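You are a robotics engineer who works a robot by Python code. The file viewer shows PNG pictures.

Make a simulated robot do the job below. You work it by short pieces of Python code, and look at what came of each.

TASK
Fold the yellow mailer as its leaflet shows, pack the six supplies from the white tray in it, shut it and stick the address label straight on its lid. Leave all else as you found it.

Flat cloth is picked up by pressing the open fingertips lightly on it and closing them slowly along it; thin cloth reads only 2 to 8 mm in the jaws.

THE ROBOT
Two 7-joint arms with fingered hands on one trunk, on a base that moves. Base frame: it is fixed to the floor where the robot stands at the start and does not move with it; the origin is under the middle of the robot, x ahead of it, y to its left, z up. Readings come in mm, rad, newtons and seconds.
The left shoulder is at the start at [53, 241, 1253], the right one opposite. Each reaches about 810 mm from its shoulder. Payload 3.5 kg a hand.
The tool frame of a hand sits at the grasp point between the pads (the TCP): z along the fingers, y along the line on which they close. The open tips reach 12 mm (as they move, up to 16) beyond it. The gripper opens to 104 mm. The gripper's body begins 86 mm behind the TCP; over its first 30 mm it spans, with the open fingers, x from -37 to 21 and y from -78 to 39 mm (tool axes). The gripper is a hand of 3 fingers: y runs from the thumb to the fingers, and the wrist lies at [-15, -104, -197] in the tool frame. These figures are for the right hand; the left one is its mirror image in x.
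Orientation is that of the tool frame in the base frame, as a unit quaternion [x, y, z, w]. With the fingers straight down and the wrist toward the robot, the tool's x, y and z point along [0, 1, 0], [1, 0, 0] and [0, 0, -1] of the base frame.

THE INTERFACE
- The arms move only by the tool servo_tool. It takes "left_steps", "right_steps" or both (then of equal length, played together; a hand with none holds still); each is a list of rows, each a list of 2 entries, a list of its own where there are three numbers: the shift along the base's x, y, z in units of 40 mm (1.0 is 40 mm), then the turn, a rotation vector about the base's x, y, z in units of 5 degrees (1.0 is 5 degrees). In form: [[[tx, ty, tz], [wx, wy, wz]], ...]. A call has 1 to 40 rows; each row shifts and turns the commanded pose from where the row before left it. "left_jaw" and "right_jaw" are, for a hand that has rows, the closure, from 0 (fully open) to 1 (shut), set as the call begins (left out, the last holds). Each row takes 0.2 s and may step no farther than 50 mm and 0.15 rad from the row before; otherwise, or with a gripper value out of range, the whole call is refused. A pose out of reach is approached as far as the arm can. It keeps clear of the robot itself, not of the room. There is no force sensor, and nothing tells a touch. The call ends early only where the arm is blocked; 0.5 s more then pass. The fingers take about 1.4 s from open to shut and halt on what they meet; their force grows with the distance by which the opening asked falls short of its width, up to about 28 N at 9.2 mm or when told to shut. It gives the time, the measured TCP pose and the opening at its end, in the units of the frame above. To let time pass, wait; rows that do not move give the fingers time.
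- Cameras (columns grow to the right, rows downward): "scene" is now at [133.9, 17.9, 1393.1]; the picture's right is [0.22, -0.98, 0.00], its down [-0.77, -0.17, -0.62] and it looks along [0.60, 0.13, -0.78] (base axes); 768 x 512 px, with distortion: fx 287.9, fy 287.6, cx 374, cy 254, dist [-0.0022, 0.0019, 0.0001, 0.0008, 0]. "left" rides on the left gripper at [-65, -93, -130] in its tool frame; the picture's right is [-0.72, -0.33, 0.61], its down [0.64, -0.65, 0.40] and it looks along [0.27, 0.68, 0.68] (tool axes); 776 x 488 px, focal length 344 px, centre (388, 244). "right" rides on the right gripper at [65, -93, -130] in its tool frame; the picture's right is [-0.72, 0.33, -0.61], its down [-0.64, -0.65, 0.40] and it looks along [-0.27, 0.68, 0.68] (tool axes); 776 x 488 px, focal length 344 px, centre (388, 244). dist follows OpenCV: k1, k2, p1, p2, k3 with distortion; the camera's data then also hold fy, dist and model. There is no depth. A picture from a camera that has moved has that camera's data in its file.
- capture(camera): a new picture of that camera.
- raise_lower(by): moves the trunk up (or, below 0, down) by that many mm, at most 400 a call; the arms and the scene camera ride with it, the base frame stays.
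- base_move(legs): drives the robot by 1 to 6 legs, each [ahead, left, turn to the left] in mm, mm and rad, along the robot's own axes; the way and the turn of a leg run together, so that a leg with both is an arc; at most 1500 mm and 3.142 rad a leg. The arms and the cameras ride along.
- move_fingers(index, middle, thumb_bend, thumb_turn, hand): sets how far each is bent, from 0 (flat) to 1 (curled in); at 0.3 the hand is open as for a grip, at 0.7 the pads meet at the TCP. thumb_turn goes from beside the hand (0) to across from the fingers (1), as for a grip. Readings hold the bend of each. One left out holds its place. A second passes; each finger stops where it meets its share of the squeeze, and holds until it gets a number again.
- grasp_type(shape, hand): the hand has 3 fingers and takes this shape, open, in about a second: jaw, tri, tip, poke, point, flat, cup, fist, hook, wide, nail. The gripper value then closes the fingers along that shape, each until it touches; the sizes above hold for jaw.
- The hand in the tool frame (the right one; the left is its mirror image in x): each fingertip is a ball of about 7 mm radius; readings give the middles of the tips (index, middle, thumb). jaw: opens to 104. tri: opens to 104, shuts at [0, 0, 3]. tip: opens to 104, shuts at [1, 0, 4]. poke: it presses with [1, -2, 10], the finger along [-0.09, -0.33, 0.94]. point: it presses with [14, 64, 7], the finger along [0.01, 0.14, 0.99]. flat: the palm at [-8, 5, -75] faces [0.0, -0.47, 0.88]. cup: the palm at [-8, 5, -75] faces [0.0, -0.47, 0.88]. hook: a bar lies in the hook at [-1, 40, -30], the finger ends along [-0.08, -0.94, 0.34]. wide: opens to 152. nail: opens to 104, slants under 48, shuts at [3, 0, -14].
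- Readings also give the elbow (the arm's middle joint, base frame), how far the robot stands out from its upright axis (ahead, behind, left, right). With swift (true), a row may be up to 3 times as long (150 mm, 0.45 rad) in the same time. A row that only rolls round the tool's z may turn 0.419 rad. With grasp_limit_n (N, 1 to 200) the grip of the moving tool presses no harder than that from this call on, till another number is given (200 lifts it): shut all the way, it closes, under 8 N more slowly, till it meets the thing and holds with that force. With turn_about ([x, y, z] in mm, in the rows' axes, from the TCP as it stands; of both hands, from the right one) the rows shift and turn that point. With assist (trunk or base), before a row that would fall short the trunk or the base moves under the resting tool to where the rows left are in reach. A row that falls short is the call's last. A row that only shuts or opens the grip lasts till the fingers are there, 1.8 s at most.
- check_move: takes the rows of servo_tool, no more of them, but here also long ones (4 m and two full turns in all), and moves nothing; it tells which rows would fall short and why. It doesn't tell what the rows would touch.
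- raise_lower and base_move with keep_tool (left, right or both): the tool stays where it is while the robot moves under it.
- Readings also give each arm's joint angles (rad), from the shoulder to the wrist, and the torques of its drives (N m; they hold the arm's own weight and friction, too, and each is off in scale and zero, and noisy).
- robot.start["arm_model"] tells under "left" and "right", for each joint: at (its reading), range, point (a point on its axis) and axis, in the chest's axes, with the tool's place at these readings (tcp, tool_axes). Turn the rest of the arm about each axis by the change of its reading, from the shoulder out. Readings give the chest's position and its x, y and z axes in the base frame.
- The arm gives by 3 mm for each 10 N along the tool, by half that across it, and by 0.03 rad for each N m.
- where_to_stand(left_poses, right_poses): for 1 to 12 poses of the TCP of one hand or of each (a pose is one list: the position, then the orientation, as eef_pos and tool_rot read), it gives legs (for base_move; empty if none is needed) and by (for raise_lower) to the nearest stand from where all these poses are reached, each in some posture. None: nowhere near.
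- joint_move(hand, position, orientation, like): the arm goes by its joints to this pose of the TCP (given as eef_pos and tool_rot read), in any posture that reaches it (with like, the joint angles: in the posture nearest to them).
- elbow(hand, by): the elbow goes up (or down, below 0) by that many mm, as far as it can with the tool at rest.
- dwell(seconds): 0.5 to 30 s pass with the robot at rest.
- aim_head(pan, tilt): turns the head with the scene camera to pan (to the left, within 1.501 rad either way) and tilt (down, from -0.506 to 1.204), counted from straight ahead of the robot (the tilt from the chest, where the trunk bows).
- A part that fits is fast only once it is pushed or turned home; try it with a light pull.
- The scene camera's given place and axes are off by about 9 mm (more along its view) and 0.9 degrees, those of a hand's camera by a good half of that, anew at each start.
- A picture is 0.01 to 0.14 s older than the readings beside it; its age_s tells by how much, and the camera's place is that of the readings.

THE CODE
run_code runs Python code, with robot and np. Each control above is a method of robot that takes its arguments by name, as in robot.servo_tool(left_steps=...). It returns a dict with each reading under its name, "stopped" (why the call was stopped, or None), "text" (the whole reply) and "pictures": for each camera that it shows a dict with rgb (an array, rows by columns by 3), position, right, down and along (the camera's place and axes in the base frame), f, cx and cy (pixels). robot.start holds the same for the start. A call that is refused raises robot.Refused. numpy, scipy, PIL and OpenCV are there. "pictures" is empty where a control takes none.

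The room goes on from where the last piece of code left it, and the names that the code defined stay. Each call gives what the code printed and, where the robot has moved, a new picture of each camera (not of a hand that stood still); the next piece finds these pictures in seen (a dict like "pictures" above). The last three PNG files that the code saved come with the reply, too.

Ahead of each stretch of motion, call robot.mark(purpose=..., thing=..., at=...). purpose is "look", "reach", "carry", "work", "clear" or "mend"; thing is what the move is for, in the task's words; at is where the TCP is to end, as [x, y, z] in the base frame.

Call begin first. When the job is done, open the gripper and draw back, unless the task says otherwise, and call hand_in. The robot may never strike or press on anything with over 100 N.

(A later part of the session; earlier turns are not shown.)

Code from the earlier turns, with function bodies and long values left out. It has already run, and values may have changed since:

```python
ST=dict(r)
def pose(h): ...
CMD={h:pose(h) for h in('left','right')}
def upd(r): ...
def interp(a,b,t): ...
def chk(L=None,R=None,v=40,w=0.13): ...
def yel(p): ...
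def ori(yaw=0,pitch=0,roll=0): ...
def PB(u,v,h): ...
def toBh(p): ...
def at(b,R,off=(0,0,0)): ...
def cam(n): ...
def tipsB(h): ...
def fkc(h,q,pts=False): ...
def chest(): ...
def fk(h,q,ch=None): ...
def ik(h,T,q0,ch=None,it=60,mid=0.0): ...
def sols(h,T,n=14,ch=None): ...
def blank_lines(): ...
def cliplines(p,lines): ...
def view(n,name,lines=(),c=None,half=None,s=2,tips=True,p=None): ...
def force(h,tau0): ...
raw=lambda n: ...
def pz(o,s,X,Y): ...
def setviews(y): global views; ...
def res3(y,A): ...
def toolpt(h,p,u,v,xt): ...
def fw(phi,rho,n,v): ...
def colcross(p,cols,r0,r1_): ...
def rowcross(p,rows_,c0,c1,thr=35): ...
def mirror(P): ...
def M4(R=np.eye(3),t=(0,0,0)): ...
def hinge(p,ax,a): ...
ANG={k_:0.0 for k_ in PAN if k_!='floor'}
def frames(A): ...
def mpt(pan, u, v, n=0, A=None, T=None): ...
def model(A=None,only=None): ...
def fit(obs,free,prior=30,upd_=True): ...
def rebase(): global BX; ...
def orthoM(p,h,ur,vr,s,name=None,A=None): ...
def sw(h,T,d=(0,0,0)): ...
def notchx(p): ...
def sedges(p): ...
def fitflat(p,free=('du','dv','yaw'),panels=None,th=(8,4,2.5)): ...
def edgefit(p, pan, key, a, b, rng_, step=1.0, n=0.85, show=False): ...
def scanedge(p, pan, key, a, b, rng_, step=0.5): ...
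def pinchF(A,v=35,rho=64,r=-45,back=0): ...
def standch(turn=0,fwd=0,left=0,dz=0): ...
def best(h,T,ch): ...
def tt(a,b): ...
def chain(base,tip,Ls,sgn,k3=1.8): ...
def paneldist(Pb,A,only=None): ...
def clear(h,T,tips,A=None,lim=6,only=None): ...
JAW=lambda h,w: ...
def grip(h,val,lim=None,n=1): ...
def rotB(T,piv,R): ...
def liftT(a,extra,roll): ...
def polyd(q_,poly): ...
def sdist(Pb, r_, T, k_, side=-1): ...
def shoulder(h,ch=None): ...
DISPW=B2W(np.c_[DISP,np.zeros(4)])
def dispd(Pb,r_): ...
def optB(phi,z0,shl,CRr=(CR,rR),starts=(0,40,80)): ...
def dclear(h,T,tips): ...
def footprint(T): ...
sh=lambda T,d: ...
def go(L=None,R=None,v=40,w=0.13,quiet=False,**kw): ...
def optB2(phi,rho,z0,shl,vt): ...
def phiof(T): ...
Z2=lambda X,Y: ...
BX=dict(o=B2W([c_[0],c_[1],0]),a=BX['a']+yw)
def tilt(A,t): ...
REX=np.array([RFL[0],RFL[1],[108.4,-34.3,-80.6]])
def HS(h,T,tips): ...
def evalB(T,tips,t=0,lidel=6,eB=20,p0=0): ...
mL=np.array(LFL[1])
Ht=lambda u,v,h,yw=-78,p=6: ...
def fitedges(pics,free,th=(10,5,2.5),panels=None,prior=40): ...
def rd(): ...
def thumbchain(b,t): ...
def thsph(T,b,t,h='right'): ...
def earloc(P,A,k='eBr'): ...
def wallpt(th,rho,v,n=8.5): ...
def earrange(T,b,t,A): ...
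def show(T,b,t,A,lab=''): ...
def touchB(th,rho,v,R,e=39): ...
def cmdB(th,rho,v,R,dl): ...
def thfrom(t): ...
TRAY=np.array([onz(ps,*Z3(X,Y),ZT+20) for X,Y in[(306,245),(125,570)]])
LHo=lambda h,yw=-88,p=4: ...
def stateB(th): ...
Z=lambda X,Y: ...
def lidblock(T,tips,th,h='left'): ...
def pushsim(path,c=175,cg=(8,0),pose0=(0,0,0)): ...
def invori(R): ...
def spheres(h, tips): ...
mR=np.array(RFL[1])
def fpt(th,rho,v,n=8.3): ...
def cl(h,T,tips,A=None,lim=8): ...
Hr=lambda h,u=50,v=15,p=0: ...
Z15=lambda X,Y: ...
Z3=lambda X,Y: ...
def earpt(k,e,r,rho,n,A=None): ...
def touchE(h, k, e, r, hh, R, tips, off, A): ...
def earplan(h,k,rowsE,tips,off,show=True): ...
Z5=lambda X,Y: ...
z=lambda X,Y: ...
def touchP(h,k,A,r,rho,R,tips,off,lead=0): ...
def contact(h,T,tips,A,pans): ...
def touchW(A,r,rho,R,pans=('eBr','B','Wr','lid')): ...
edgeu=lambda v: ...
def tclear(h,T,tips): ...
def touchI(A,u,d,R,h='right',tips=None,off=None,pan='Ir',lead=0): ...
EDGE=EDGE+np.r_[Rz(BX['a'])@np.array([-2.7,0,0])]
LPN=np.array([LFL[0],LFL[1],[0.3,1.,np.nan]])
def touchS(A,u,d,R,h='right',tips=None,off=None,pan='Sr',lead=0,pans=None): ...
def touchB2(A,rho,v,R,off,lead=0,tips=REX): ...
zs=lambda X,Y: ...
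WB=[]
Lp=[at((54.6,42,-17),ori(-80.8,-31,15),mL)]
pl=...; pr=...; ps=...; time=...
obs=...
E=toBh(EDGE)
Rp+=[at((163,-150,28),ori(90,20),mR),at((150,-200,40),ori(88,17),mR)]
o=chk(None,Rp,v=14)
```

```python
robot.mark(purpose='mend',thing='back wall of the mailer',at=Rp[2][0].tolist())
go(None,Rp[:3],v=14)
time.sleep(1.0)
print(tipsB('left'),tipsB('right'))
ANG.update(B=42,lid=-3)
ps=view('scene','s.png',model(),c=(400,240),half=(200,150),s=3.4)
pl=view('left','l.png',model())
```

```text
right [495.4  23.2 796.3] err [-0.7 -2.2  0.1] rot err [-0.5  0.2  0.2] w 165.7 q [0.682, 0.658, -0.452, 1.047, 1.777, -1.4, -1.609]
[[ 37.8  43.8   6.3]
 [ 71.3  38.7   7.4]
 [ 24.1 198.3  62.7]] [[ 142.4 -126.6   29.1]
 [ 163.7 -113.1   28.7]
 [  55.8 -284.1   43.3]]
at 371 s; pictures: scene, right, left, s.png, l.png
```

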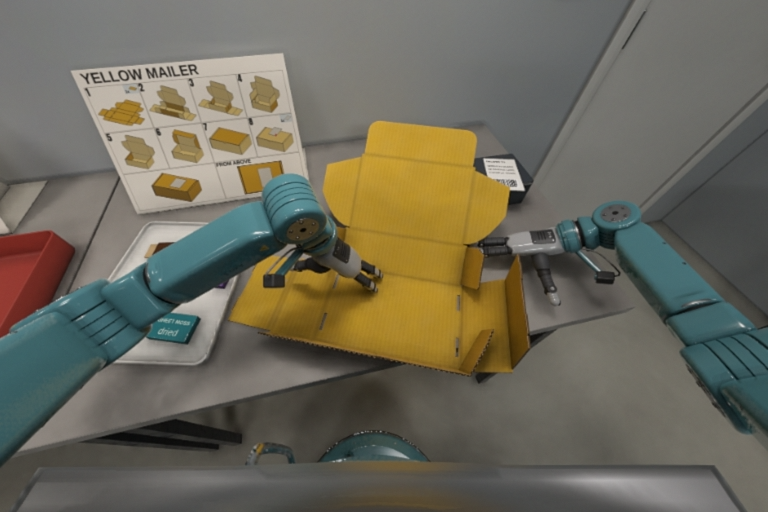

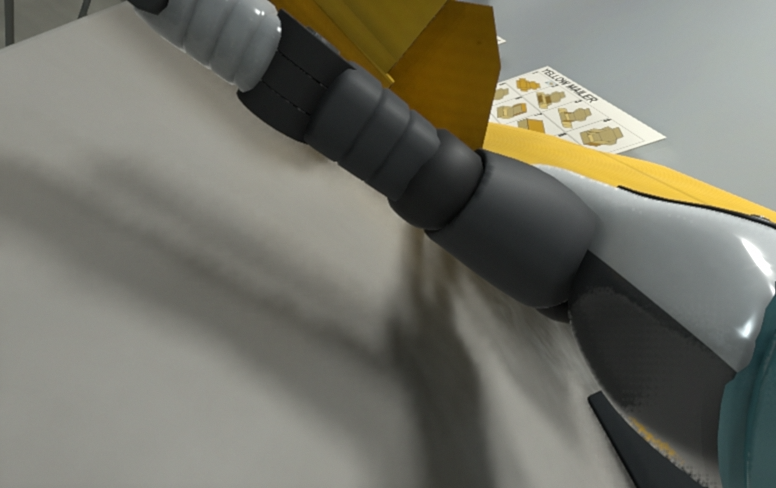

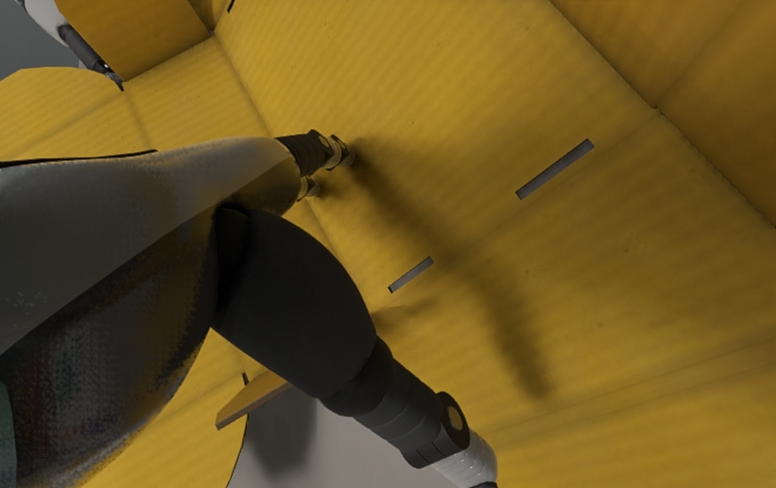

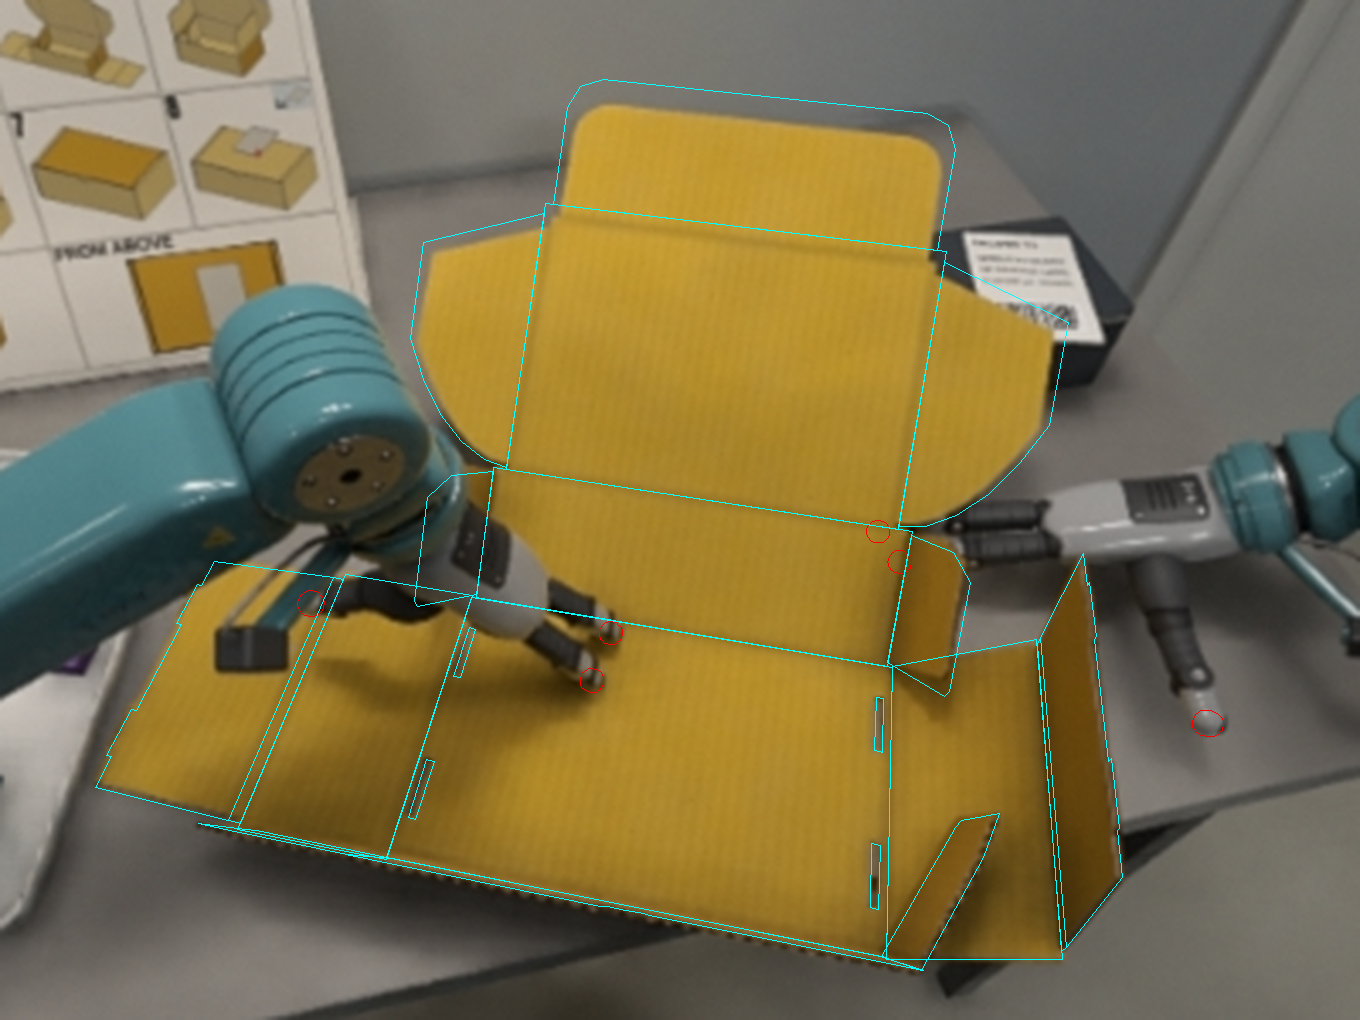

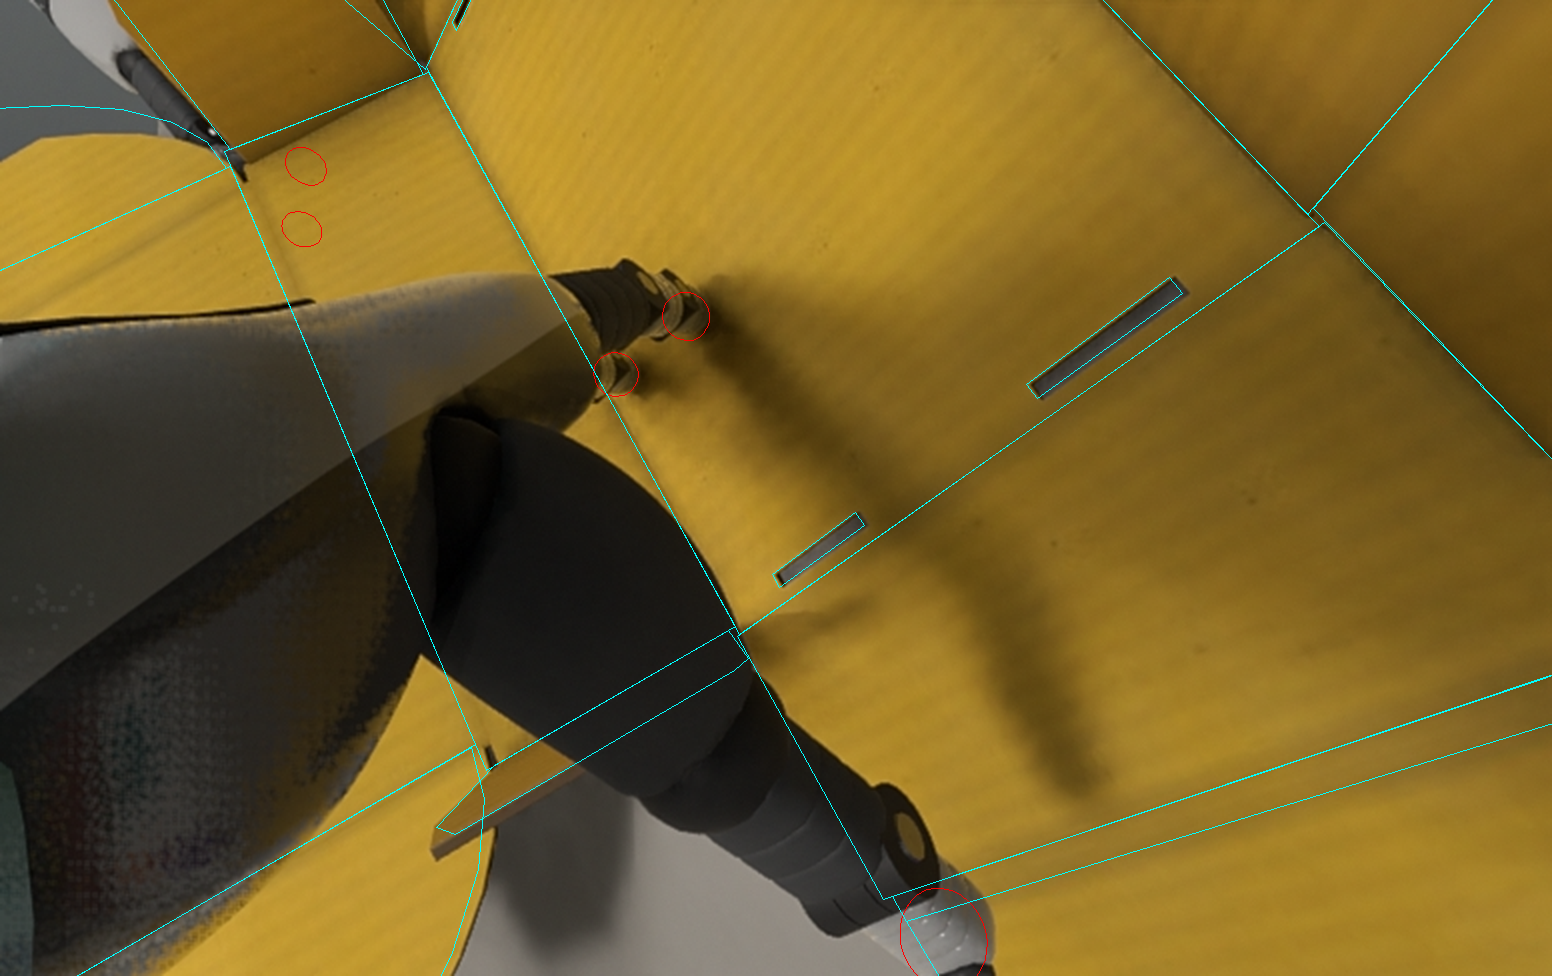

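```python
obs=[(pl,z(1176,277),('floor',-62,122)),(pl,z(1188,292),('floor',-62,126.3)),(pl,z(1040,399),('floor',-27.5,126.3)),(pl,z(781,587),('floor',62,126.3)),(pl,z(245,165),('B',168,-128)),(pl,z(432,845),('eBl',149,208)),
(ps,zs(937,259),('lid',332,-120)),(ps,zs(551,214),('lid',332,120)),(ps,zs(1055,332),('Wr',300,-193.5)),(ps,zs(434,254),('Wl',300,193.5))]
fit(obs,['du','dv','yaw','eBl','B','lid'],prior=100)
def gp(th,rho=46,r=56,v=127,dr=0):
    t=np.radians(th); p=np.array([rho*np.cos(t)-r*np.sin(t),rho*np.sin(t)+r*np.cos(t)]); p*=1-dr/np.linalg.norm(p); return (84.3+ANG['du']+p[0],v+ANG['dv'],0.85+p[1])
c0=toBh(CMD['left'][0]); print(c0,invori(CMD['left'][1]))
Lp=[at((c0[0]-2,c0[1],52),CMD['left'][1]),at((62,135,80),ori(-87,-12,4)),at(gp(ANG['B'],v=129),ori(-90,0,-8))]
for T in Lp: print(cl('left',T,LPN,ANG,15),cl('left',T,JAW('left',104),ANG,15),sw('left',T)[0])
o=chk(Lp,None,v=25)
if 'every row' in o['text']:
    robot.mark(purpose='reach',thing='left back ear of the mailer',at=Lp[-1][0].tolist())
    go(Lp,None,v=25)
    upd(robot.grasp_type(shape='jaw',hand='left'))
    print(tipsB('left'),ST['left_bend'])
    ps=view('scene','s.png',model(),c=(400,240),half=(200,150),s=3.4)
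    pl=view('left','l.png',model())
```

```text
{'du': -1.0, 'dv': 0.3, 'yaw': -0.1, 'eBl': 79.0, 'B': 35.9, 'lid': -1.3} res [0.9 0.5 1.2 1.  1.1 0.4 1.3 0.6 0.7 0.4]
[ 30.08 146.48  19.28] (np.float64(-78.1), np.float64(-31.0), np.float64(15.0))
{'floor': ('mid3', 6.7)} {'floor': ('idx3', 8.0)} 381
{} {} 431
{} {} 506
every row is in reach
left fingertips at the last pose, as now bent (base frame): [[541.0, 276.0, 920.0], [564.0, 251.0, 912.0], [633.0, 412.0, 897.0]]
left [599.1 352.6 896. ] err [1.2 0.8 1.1] rot err [-0.   0.2 -0.1] w 150.7 q [1.066, 0.262, -0.752, 1.208, -1.737, 1.658, 2.103]
[[ 82.4  71.8  71.2]
 [ 98.3  71.8  68.4]
 [ 87.9 190.4  71.7]] [0.3, 0.3, 0.28, 0.97]
at 374 s; pictures: scene, left, s.png, l.png
```

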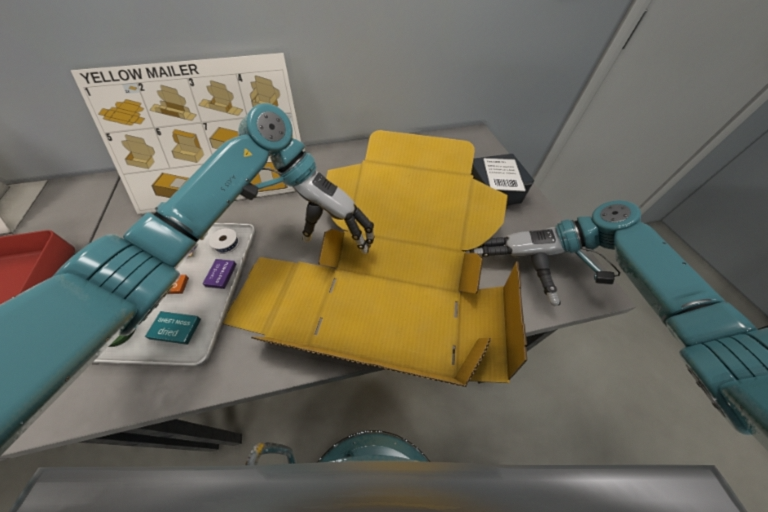

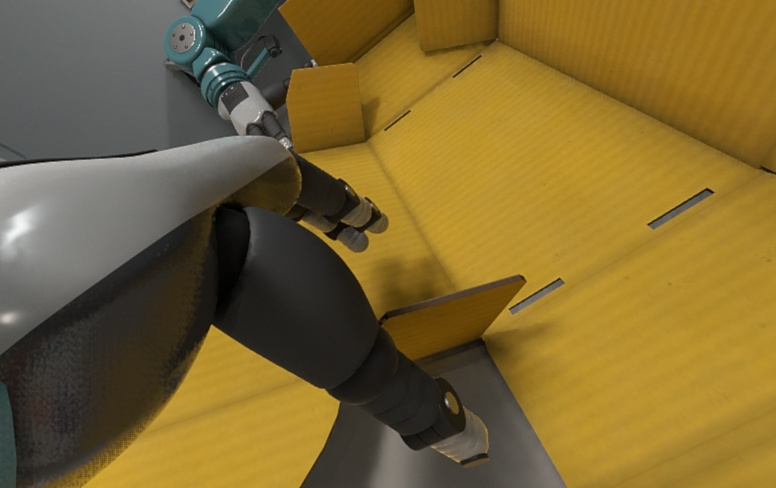

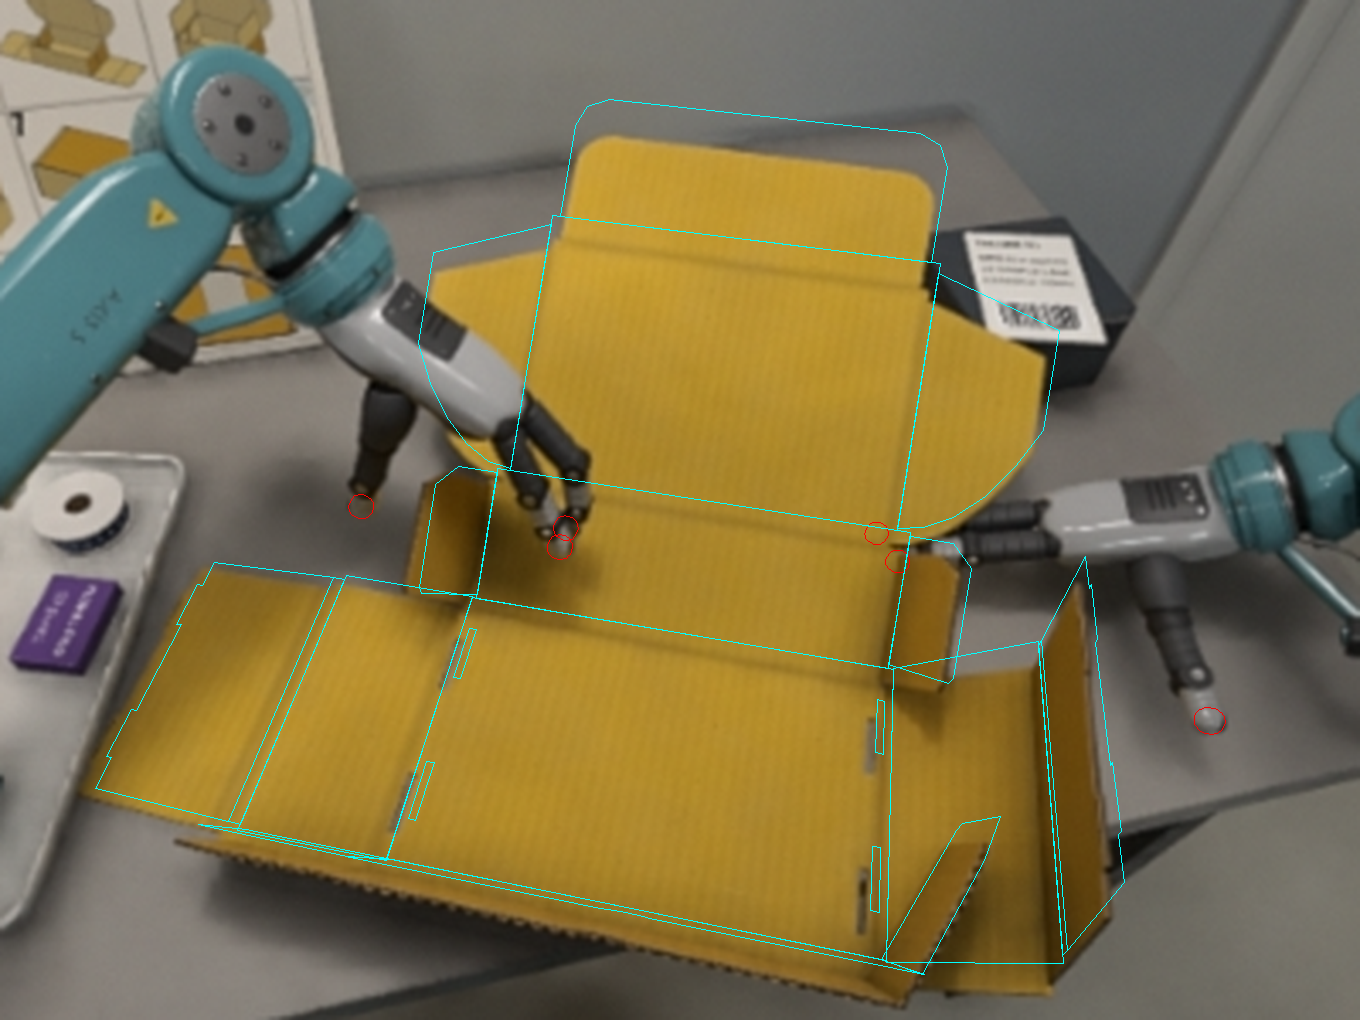

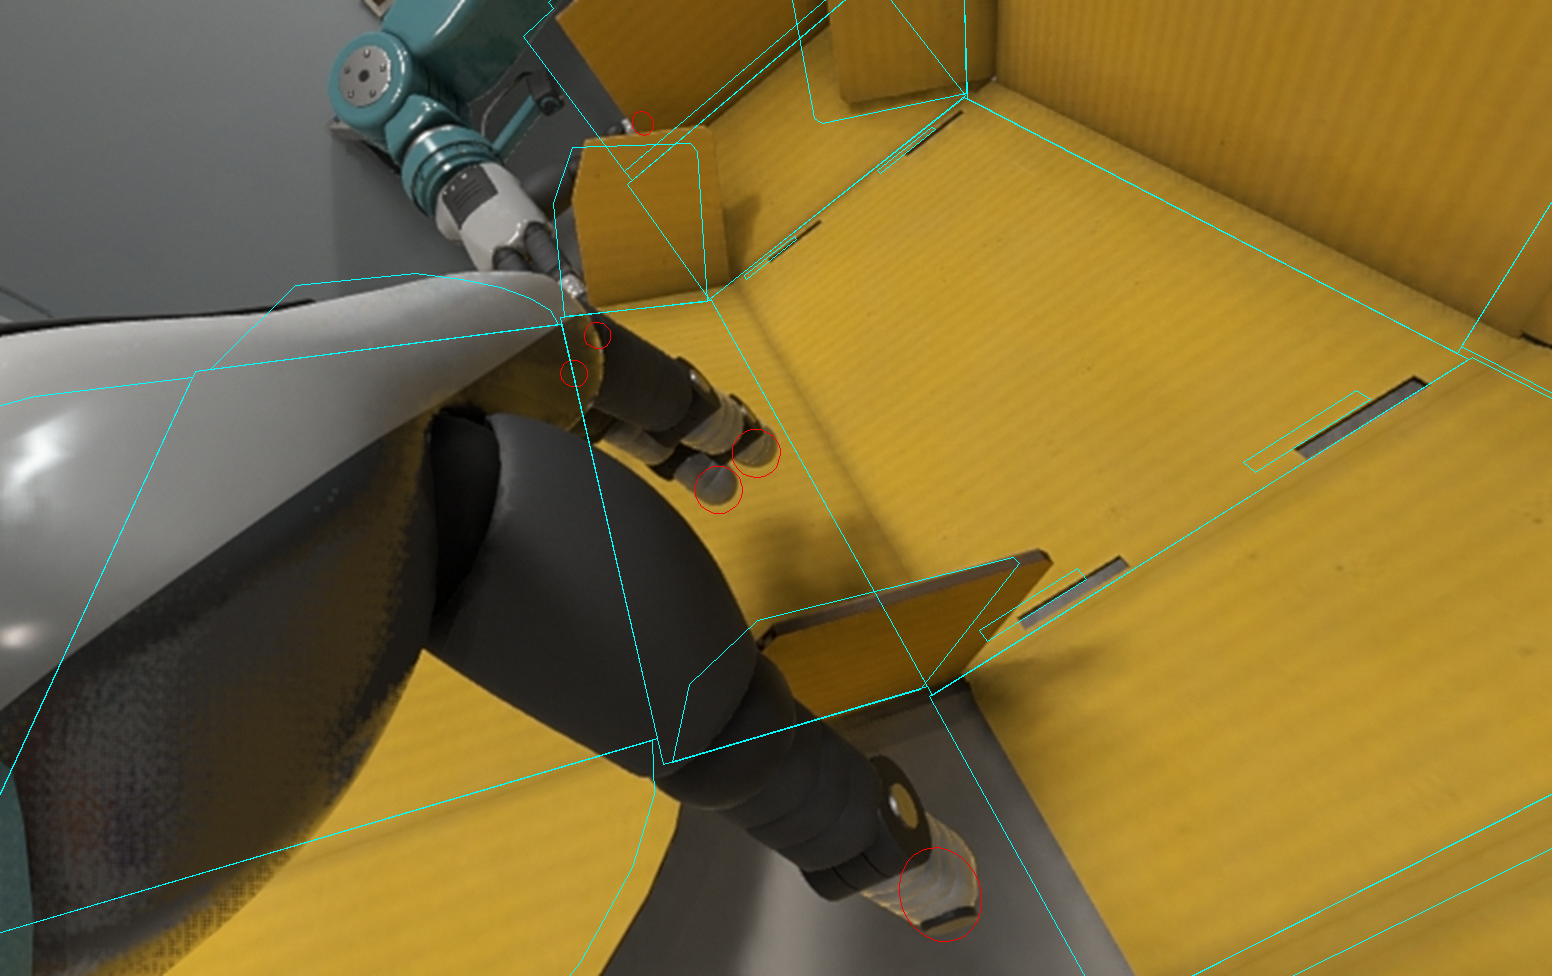

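```python
pr=cam('right'); ps=cam('scene'); pl=cam('left')
obs=[(pl,z(1416,376),('floor',-62,122)),(pl,z(1429,386),('floor',-62,126.3)),(pl,z(1307,459),('floor',-27.5,126.3)),(pl,z(1119,556),('floor',27.5,122)),(pl,z(1026,628),('floor',62,126.3)),(pl,z(962,113),('floor',-62,-124)),(pl,z(906,155),('floor',-27.5,-124)),(pl,z(820,221),('floor',27.5,-124)),(pl,z(770,262),('floor',62,-124)),(pl,z(585,140),('eBr',149,-208)),(pl,z(712,130),('eBr',87.5,-204)),(pl,z(1052,559),('eBl',87.5,204)),(pl,z(772,629),('eBl',149,208)),(pl,z(557,13),('Ir',79,-302)),(pl,z(848,105),('eFr',-87.5,-204)),
(ps,zs(929,288),('lid',332,-120)),(ps,zs(553,238),('lid',332,120)),(ps,zs(1046,358),('Wr',300,-193.5)),(ps,zs(1110,913),('Ir',-79,-302)),(ps,zs(1053,994),('Sr',-86,-215)),(ps,zs(905,1006),('eFr',-165.5,-128)),(ps,zs(986,846),('eFr',-149,-208)),(ps,zs(79,793),('Il',-79,302))]
fit(obs,['du','dv','yaw','tp','Sr','str','F','eFr','eBr','eBl','B','lid'],prior=100)
view('scene','s.png',model(),c=(400,260),half=(200,150),s=3.4,p=ps); view('left','l.png',model(),p=pl)
```

```text
{'du': -14.3, 'dv': 4.6, 'yaw': -1.1, 'tp': 0.5, 'Sr': 39.1, 'str': 58.4, 'F': 71.4, 'eFr': 67.1, 'eBr': 75.3, 'eBl': 78.4, 'B': 31.5, 'lid': -1.1} res [0.9 0.6 0.1 0.7 1.5 1.  0.7 0.9 0.5 0.3 2.  1.5 1.9 4.5 0.8 1.3 0.6 1.4 1.2 1.  0.9 0.5 1.8]
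at 374 s; pictures: s.png, l.png
```

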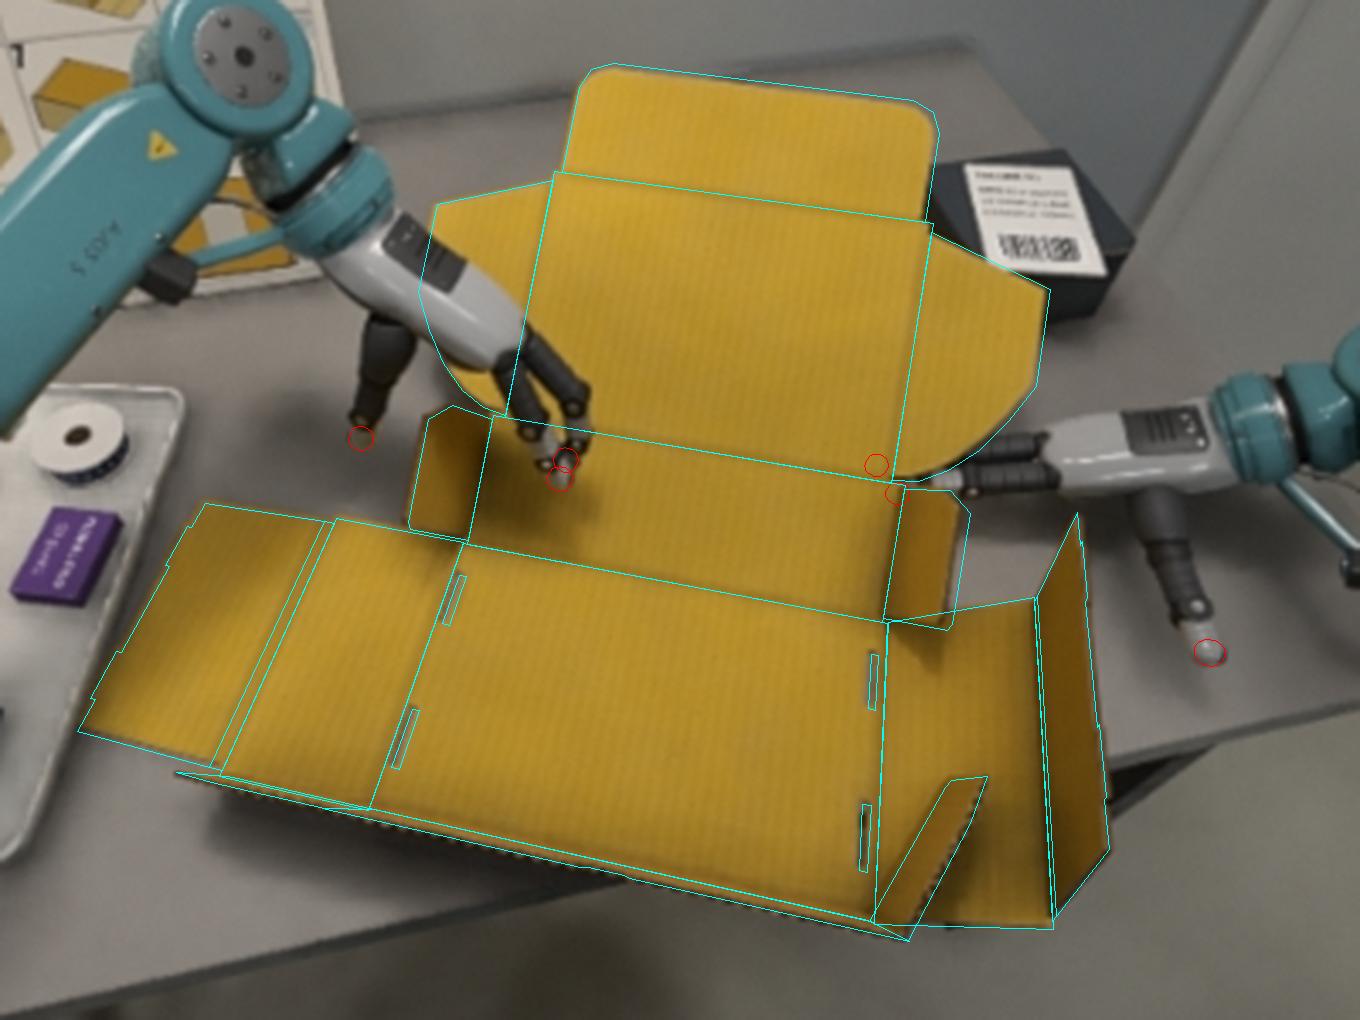

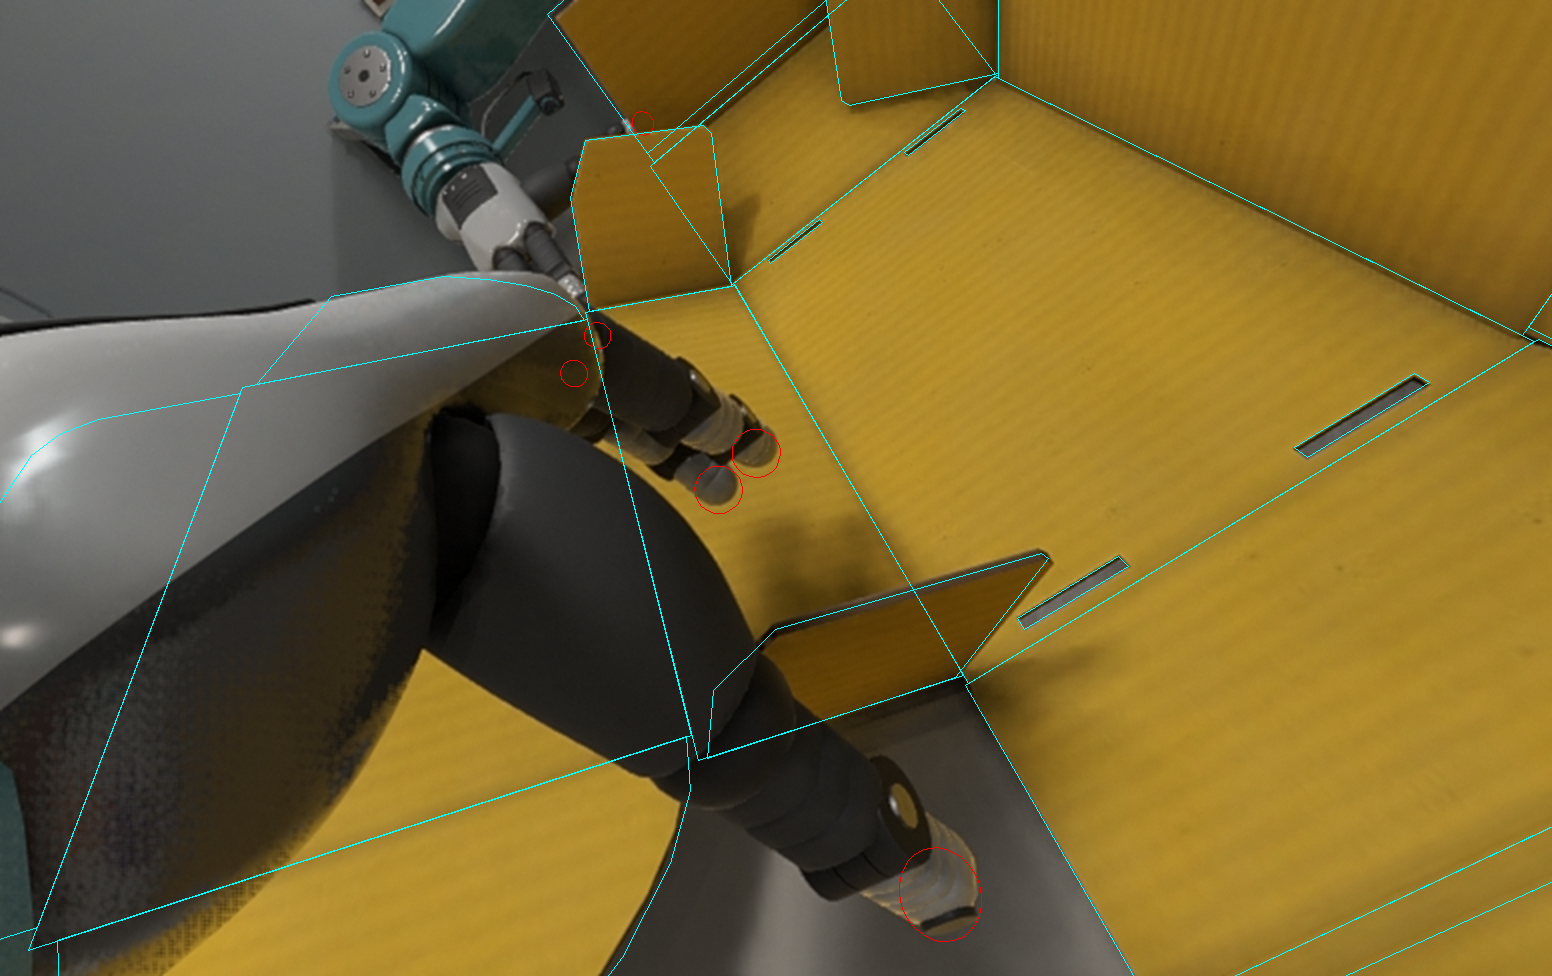

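```python
ANG.update(tp=0.); rebase(); E=toBh(EDGE); print(E,toBh(TRAY))
Lp=[at(gp(ANG['B'],v=130),ori(-90,0,-14))]
print(cl('left',Lp[0],JAW('left',104),ANG,15),sw('left',Lp[0]))
o=chk(Lp,None,v=20)
if 'every row' in o['text']:
    go(Lp,None,v=20)
    grip('left',1.0,200)
    print(tipsB('left'),toBh(pose('left')[0]))
    ANG.update(eBl=87)
    ps=view('scene','s.png',model(),c=(400,260),half=(200,150),s=3.4)
    pl=view('left','l.png',model())
```

```text
{'o': array([447.74, 293.12,   0.  ]), 'a': np.float64(-30.45694892443806)}
[[-222.9   285.07    0.  ]
 [  66.76 -341.86    0.  ]] [[ 142.51  336.69   20.  ]
 [-122.73  285.46   20.  ]]
{} (524, array([157., 234., 260.]))
every row is in reach
left fingertips at the last pose, as now bent (base frame): [[561.0, 310.0, 892.0], [574.0, 301.0, 887.0], [626.0, 409.0, 892.0]]
left [597.4 357.4 893.6] err [ 2.5  0.  -0.7] rot err [ 0.  -0.2 -0.2] w 99.4 q [1.11, 0.225, -0.77, 1.082, -1.703, 1.726, 2.082]
left width 0.3 [0.7, 0.71, 0.69, 1.0] None
[[ 89.1 129.7  69. ]
 [104.5 127.1  66.4]
 [ 96.3 139.   69. ]] [ 96.48 131.19  71.6 ]
at 379 s; pictures: scene, left, s.png, l.png
```

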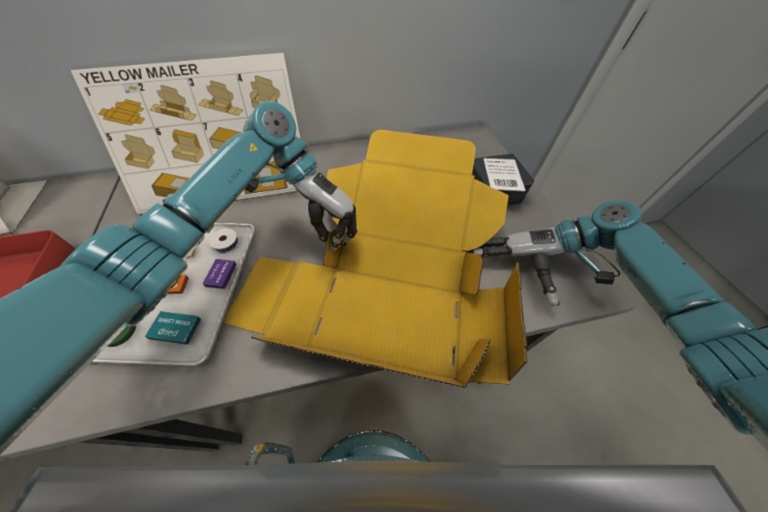

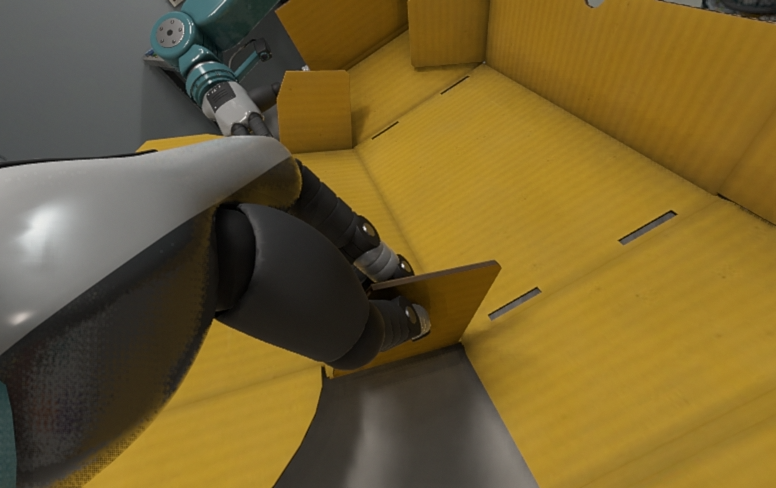

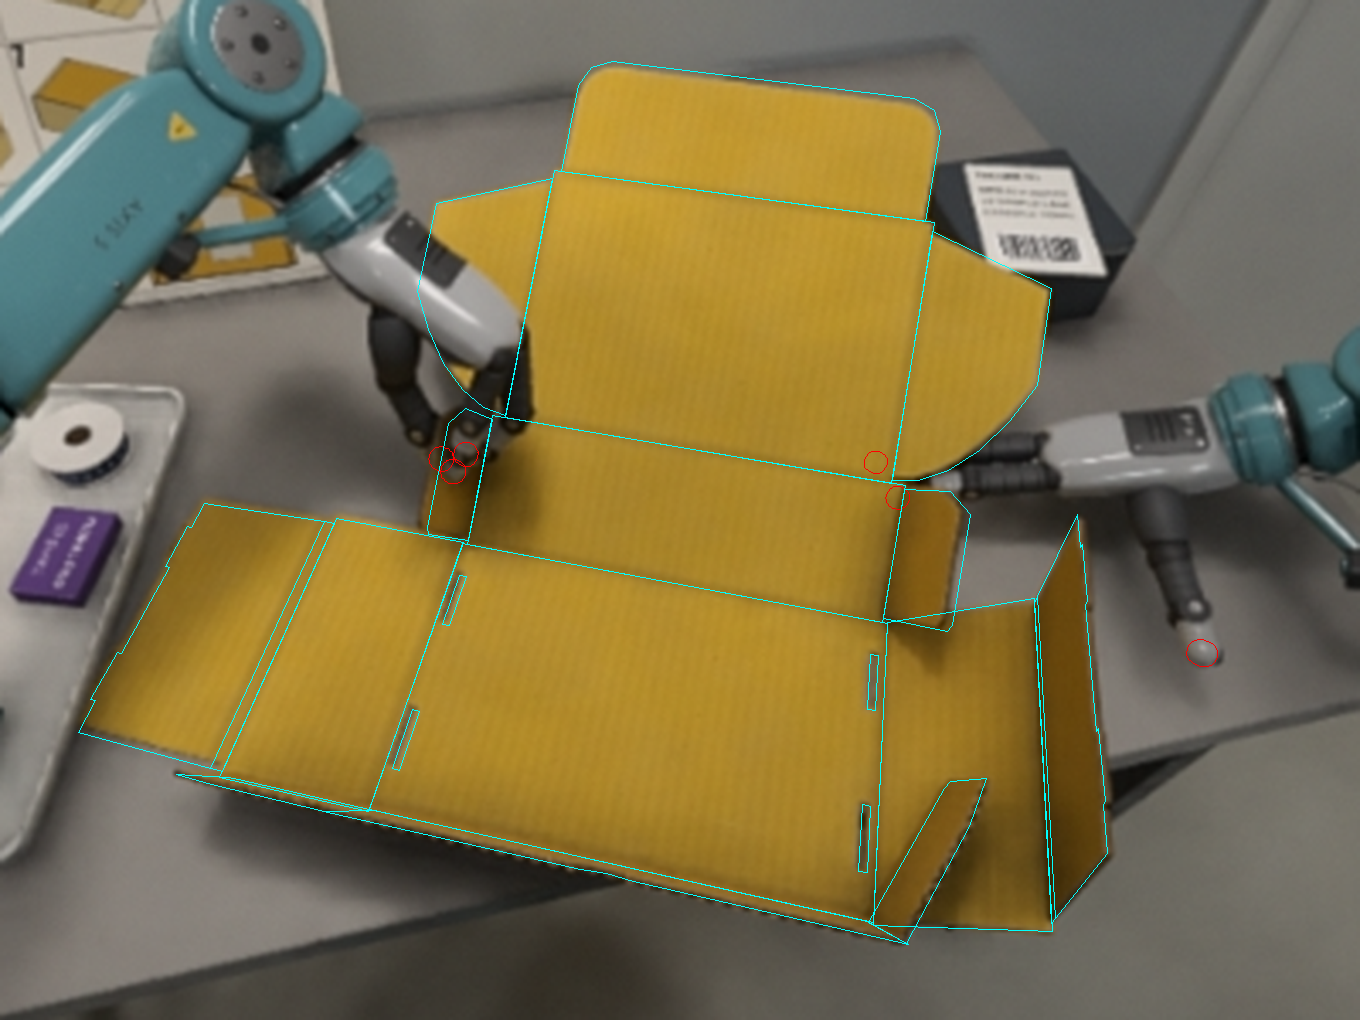

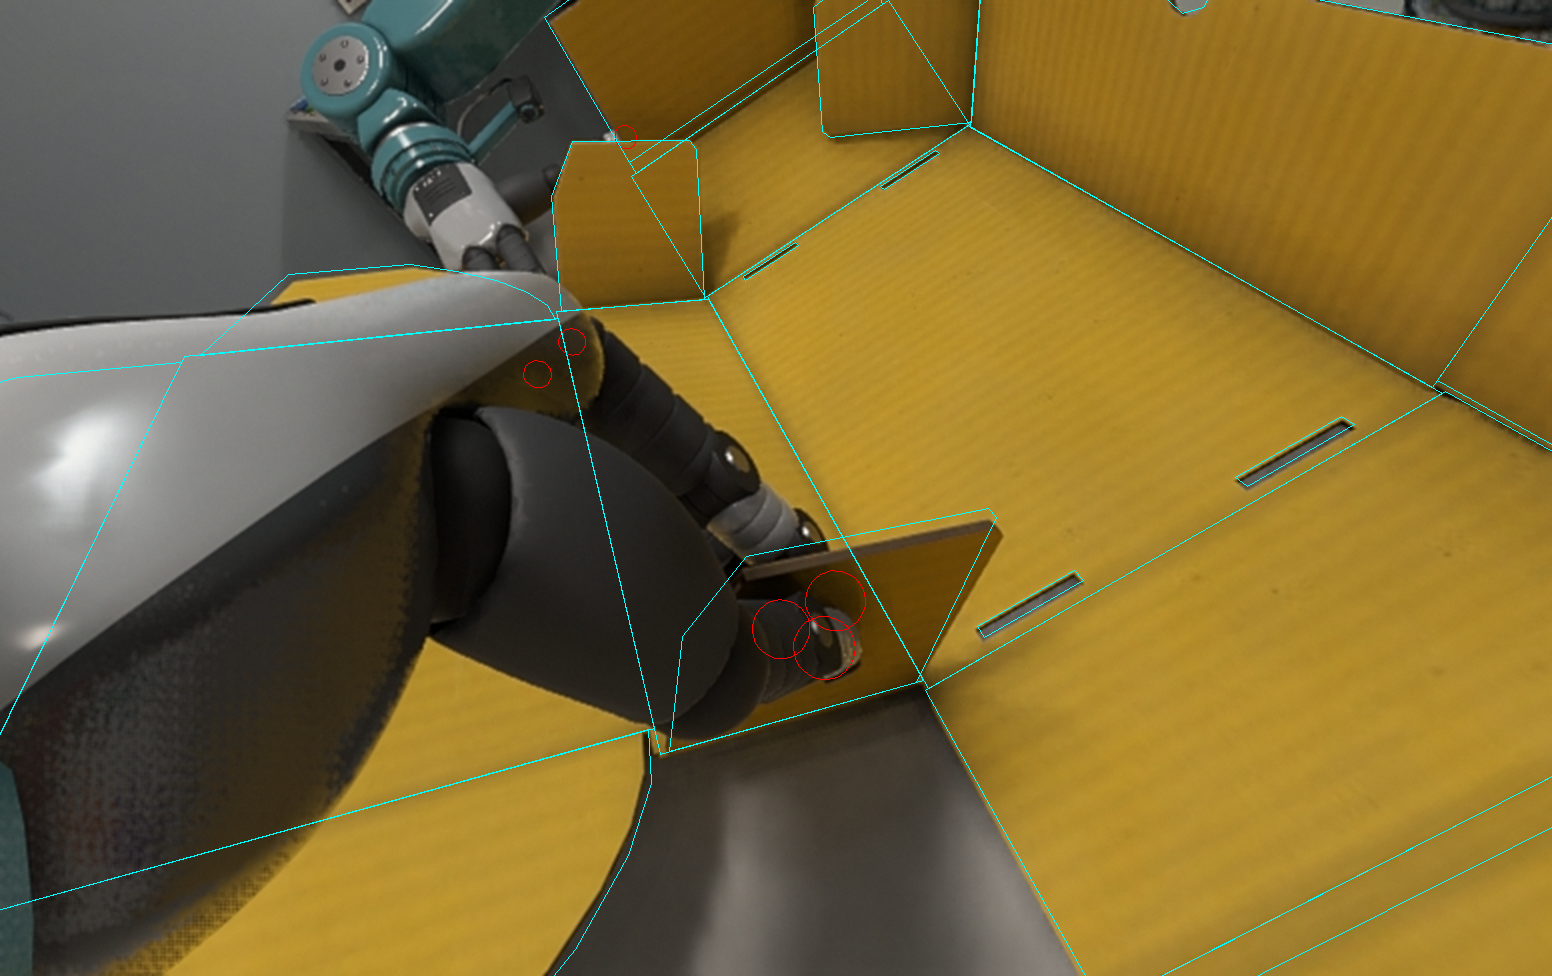

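```python
Rp=[at((163,-185,40),ori(92,19),mR),at((125,-275,85),ori(95,20),mR)]
for T in Rp: print(cl('right',T,REX,ANG,20),dclear('right',T,REX),sw('right',T)[0])
BXold=dict(BX)
L0=CMD['left']
BX=dict(o=np.array([484.4,255.7,0]),a=-17.8)
T1=at(gp(41,v=130),ori(-90,0,-14+9.5))
print(toBh(EDGE),toBh(TRAY),toBh(DISPW).round(),sw('left',T1),toBh(Rp[-1][0]+Rp[-1][1]@mR),cl('right',Rp[-1],REX,dict(ANG,B=41),30))
Lp=[None,interp(L0,T1,0.25),T1]
o=chk(Lp,Rp,v=[30,30,10],w=0.04)
if 'every row' in o['text']:
    robot.mark(purpose='mend',thing='mailer, back onto the table',at=T1[0].tolist())
    go(Lp,Rp,v=[30,30,10],w=0.04)
    ANG.update(B=41)
    time.sleep(0.5)
    ps=view('scene','s.png',model(),c=(400,240),half=(200,150),s=3.4)
    pl=view('left','l.png',model())
```

```text
{} ('mid3', 132.5) 515
{} ('mid3', 195.6) 516
[[-201.37  351.4    -0.  ]
 [ -56.11 -323.76   -0.  ]] [[ 166.47  321.7    20.  ]
 [-103.55  329.83   20.  ]] [[ 211. -210. -822.]
 [ 230. -330. -822.]
 [ 377. -294. -822.]
 [ 352. -180. -822.]] (477, array([113., 234., 269.])) [  15.36 -271.29   85.  ] {}
every row is in reach
left fingertips at the last pose, as now bent (base frame): [[596.0, 355.0, 891.0], [611.0, 348.0, 891.0], [607.0, 363.0, 892.0]]
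right fingertips at the last pose, as now bent (base frame): [[389.0, -9.0, 903.0], [416.0, -7.0, 907.0], [238.0, -101.0, 921.0]]
left [603.3 354.7 893.8] err [ 0.8  0.4 -1.2] rot err [ 0.2  0.5 -0.2] w 0.3 q [0.986, 0.344, -0.726, 1.403, -1.81, 1.536, 2.306]
right [363.8 -86.5 852.5] err [-3.  -0.1 -0.3] rot err [-0.1  0.1 -0.2] w 165.0 q [0.391, 1.03, -0.215, 1.182, 2.04, -1.58, -1.723]
at 382 s; pictures: scene, right, left, s.png, l.png
```

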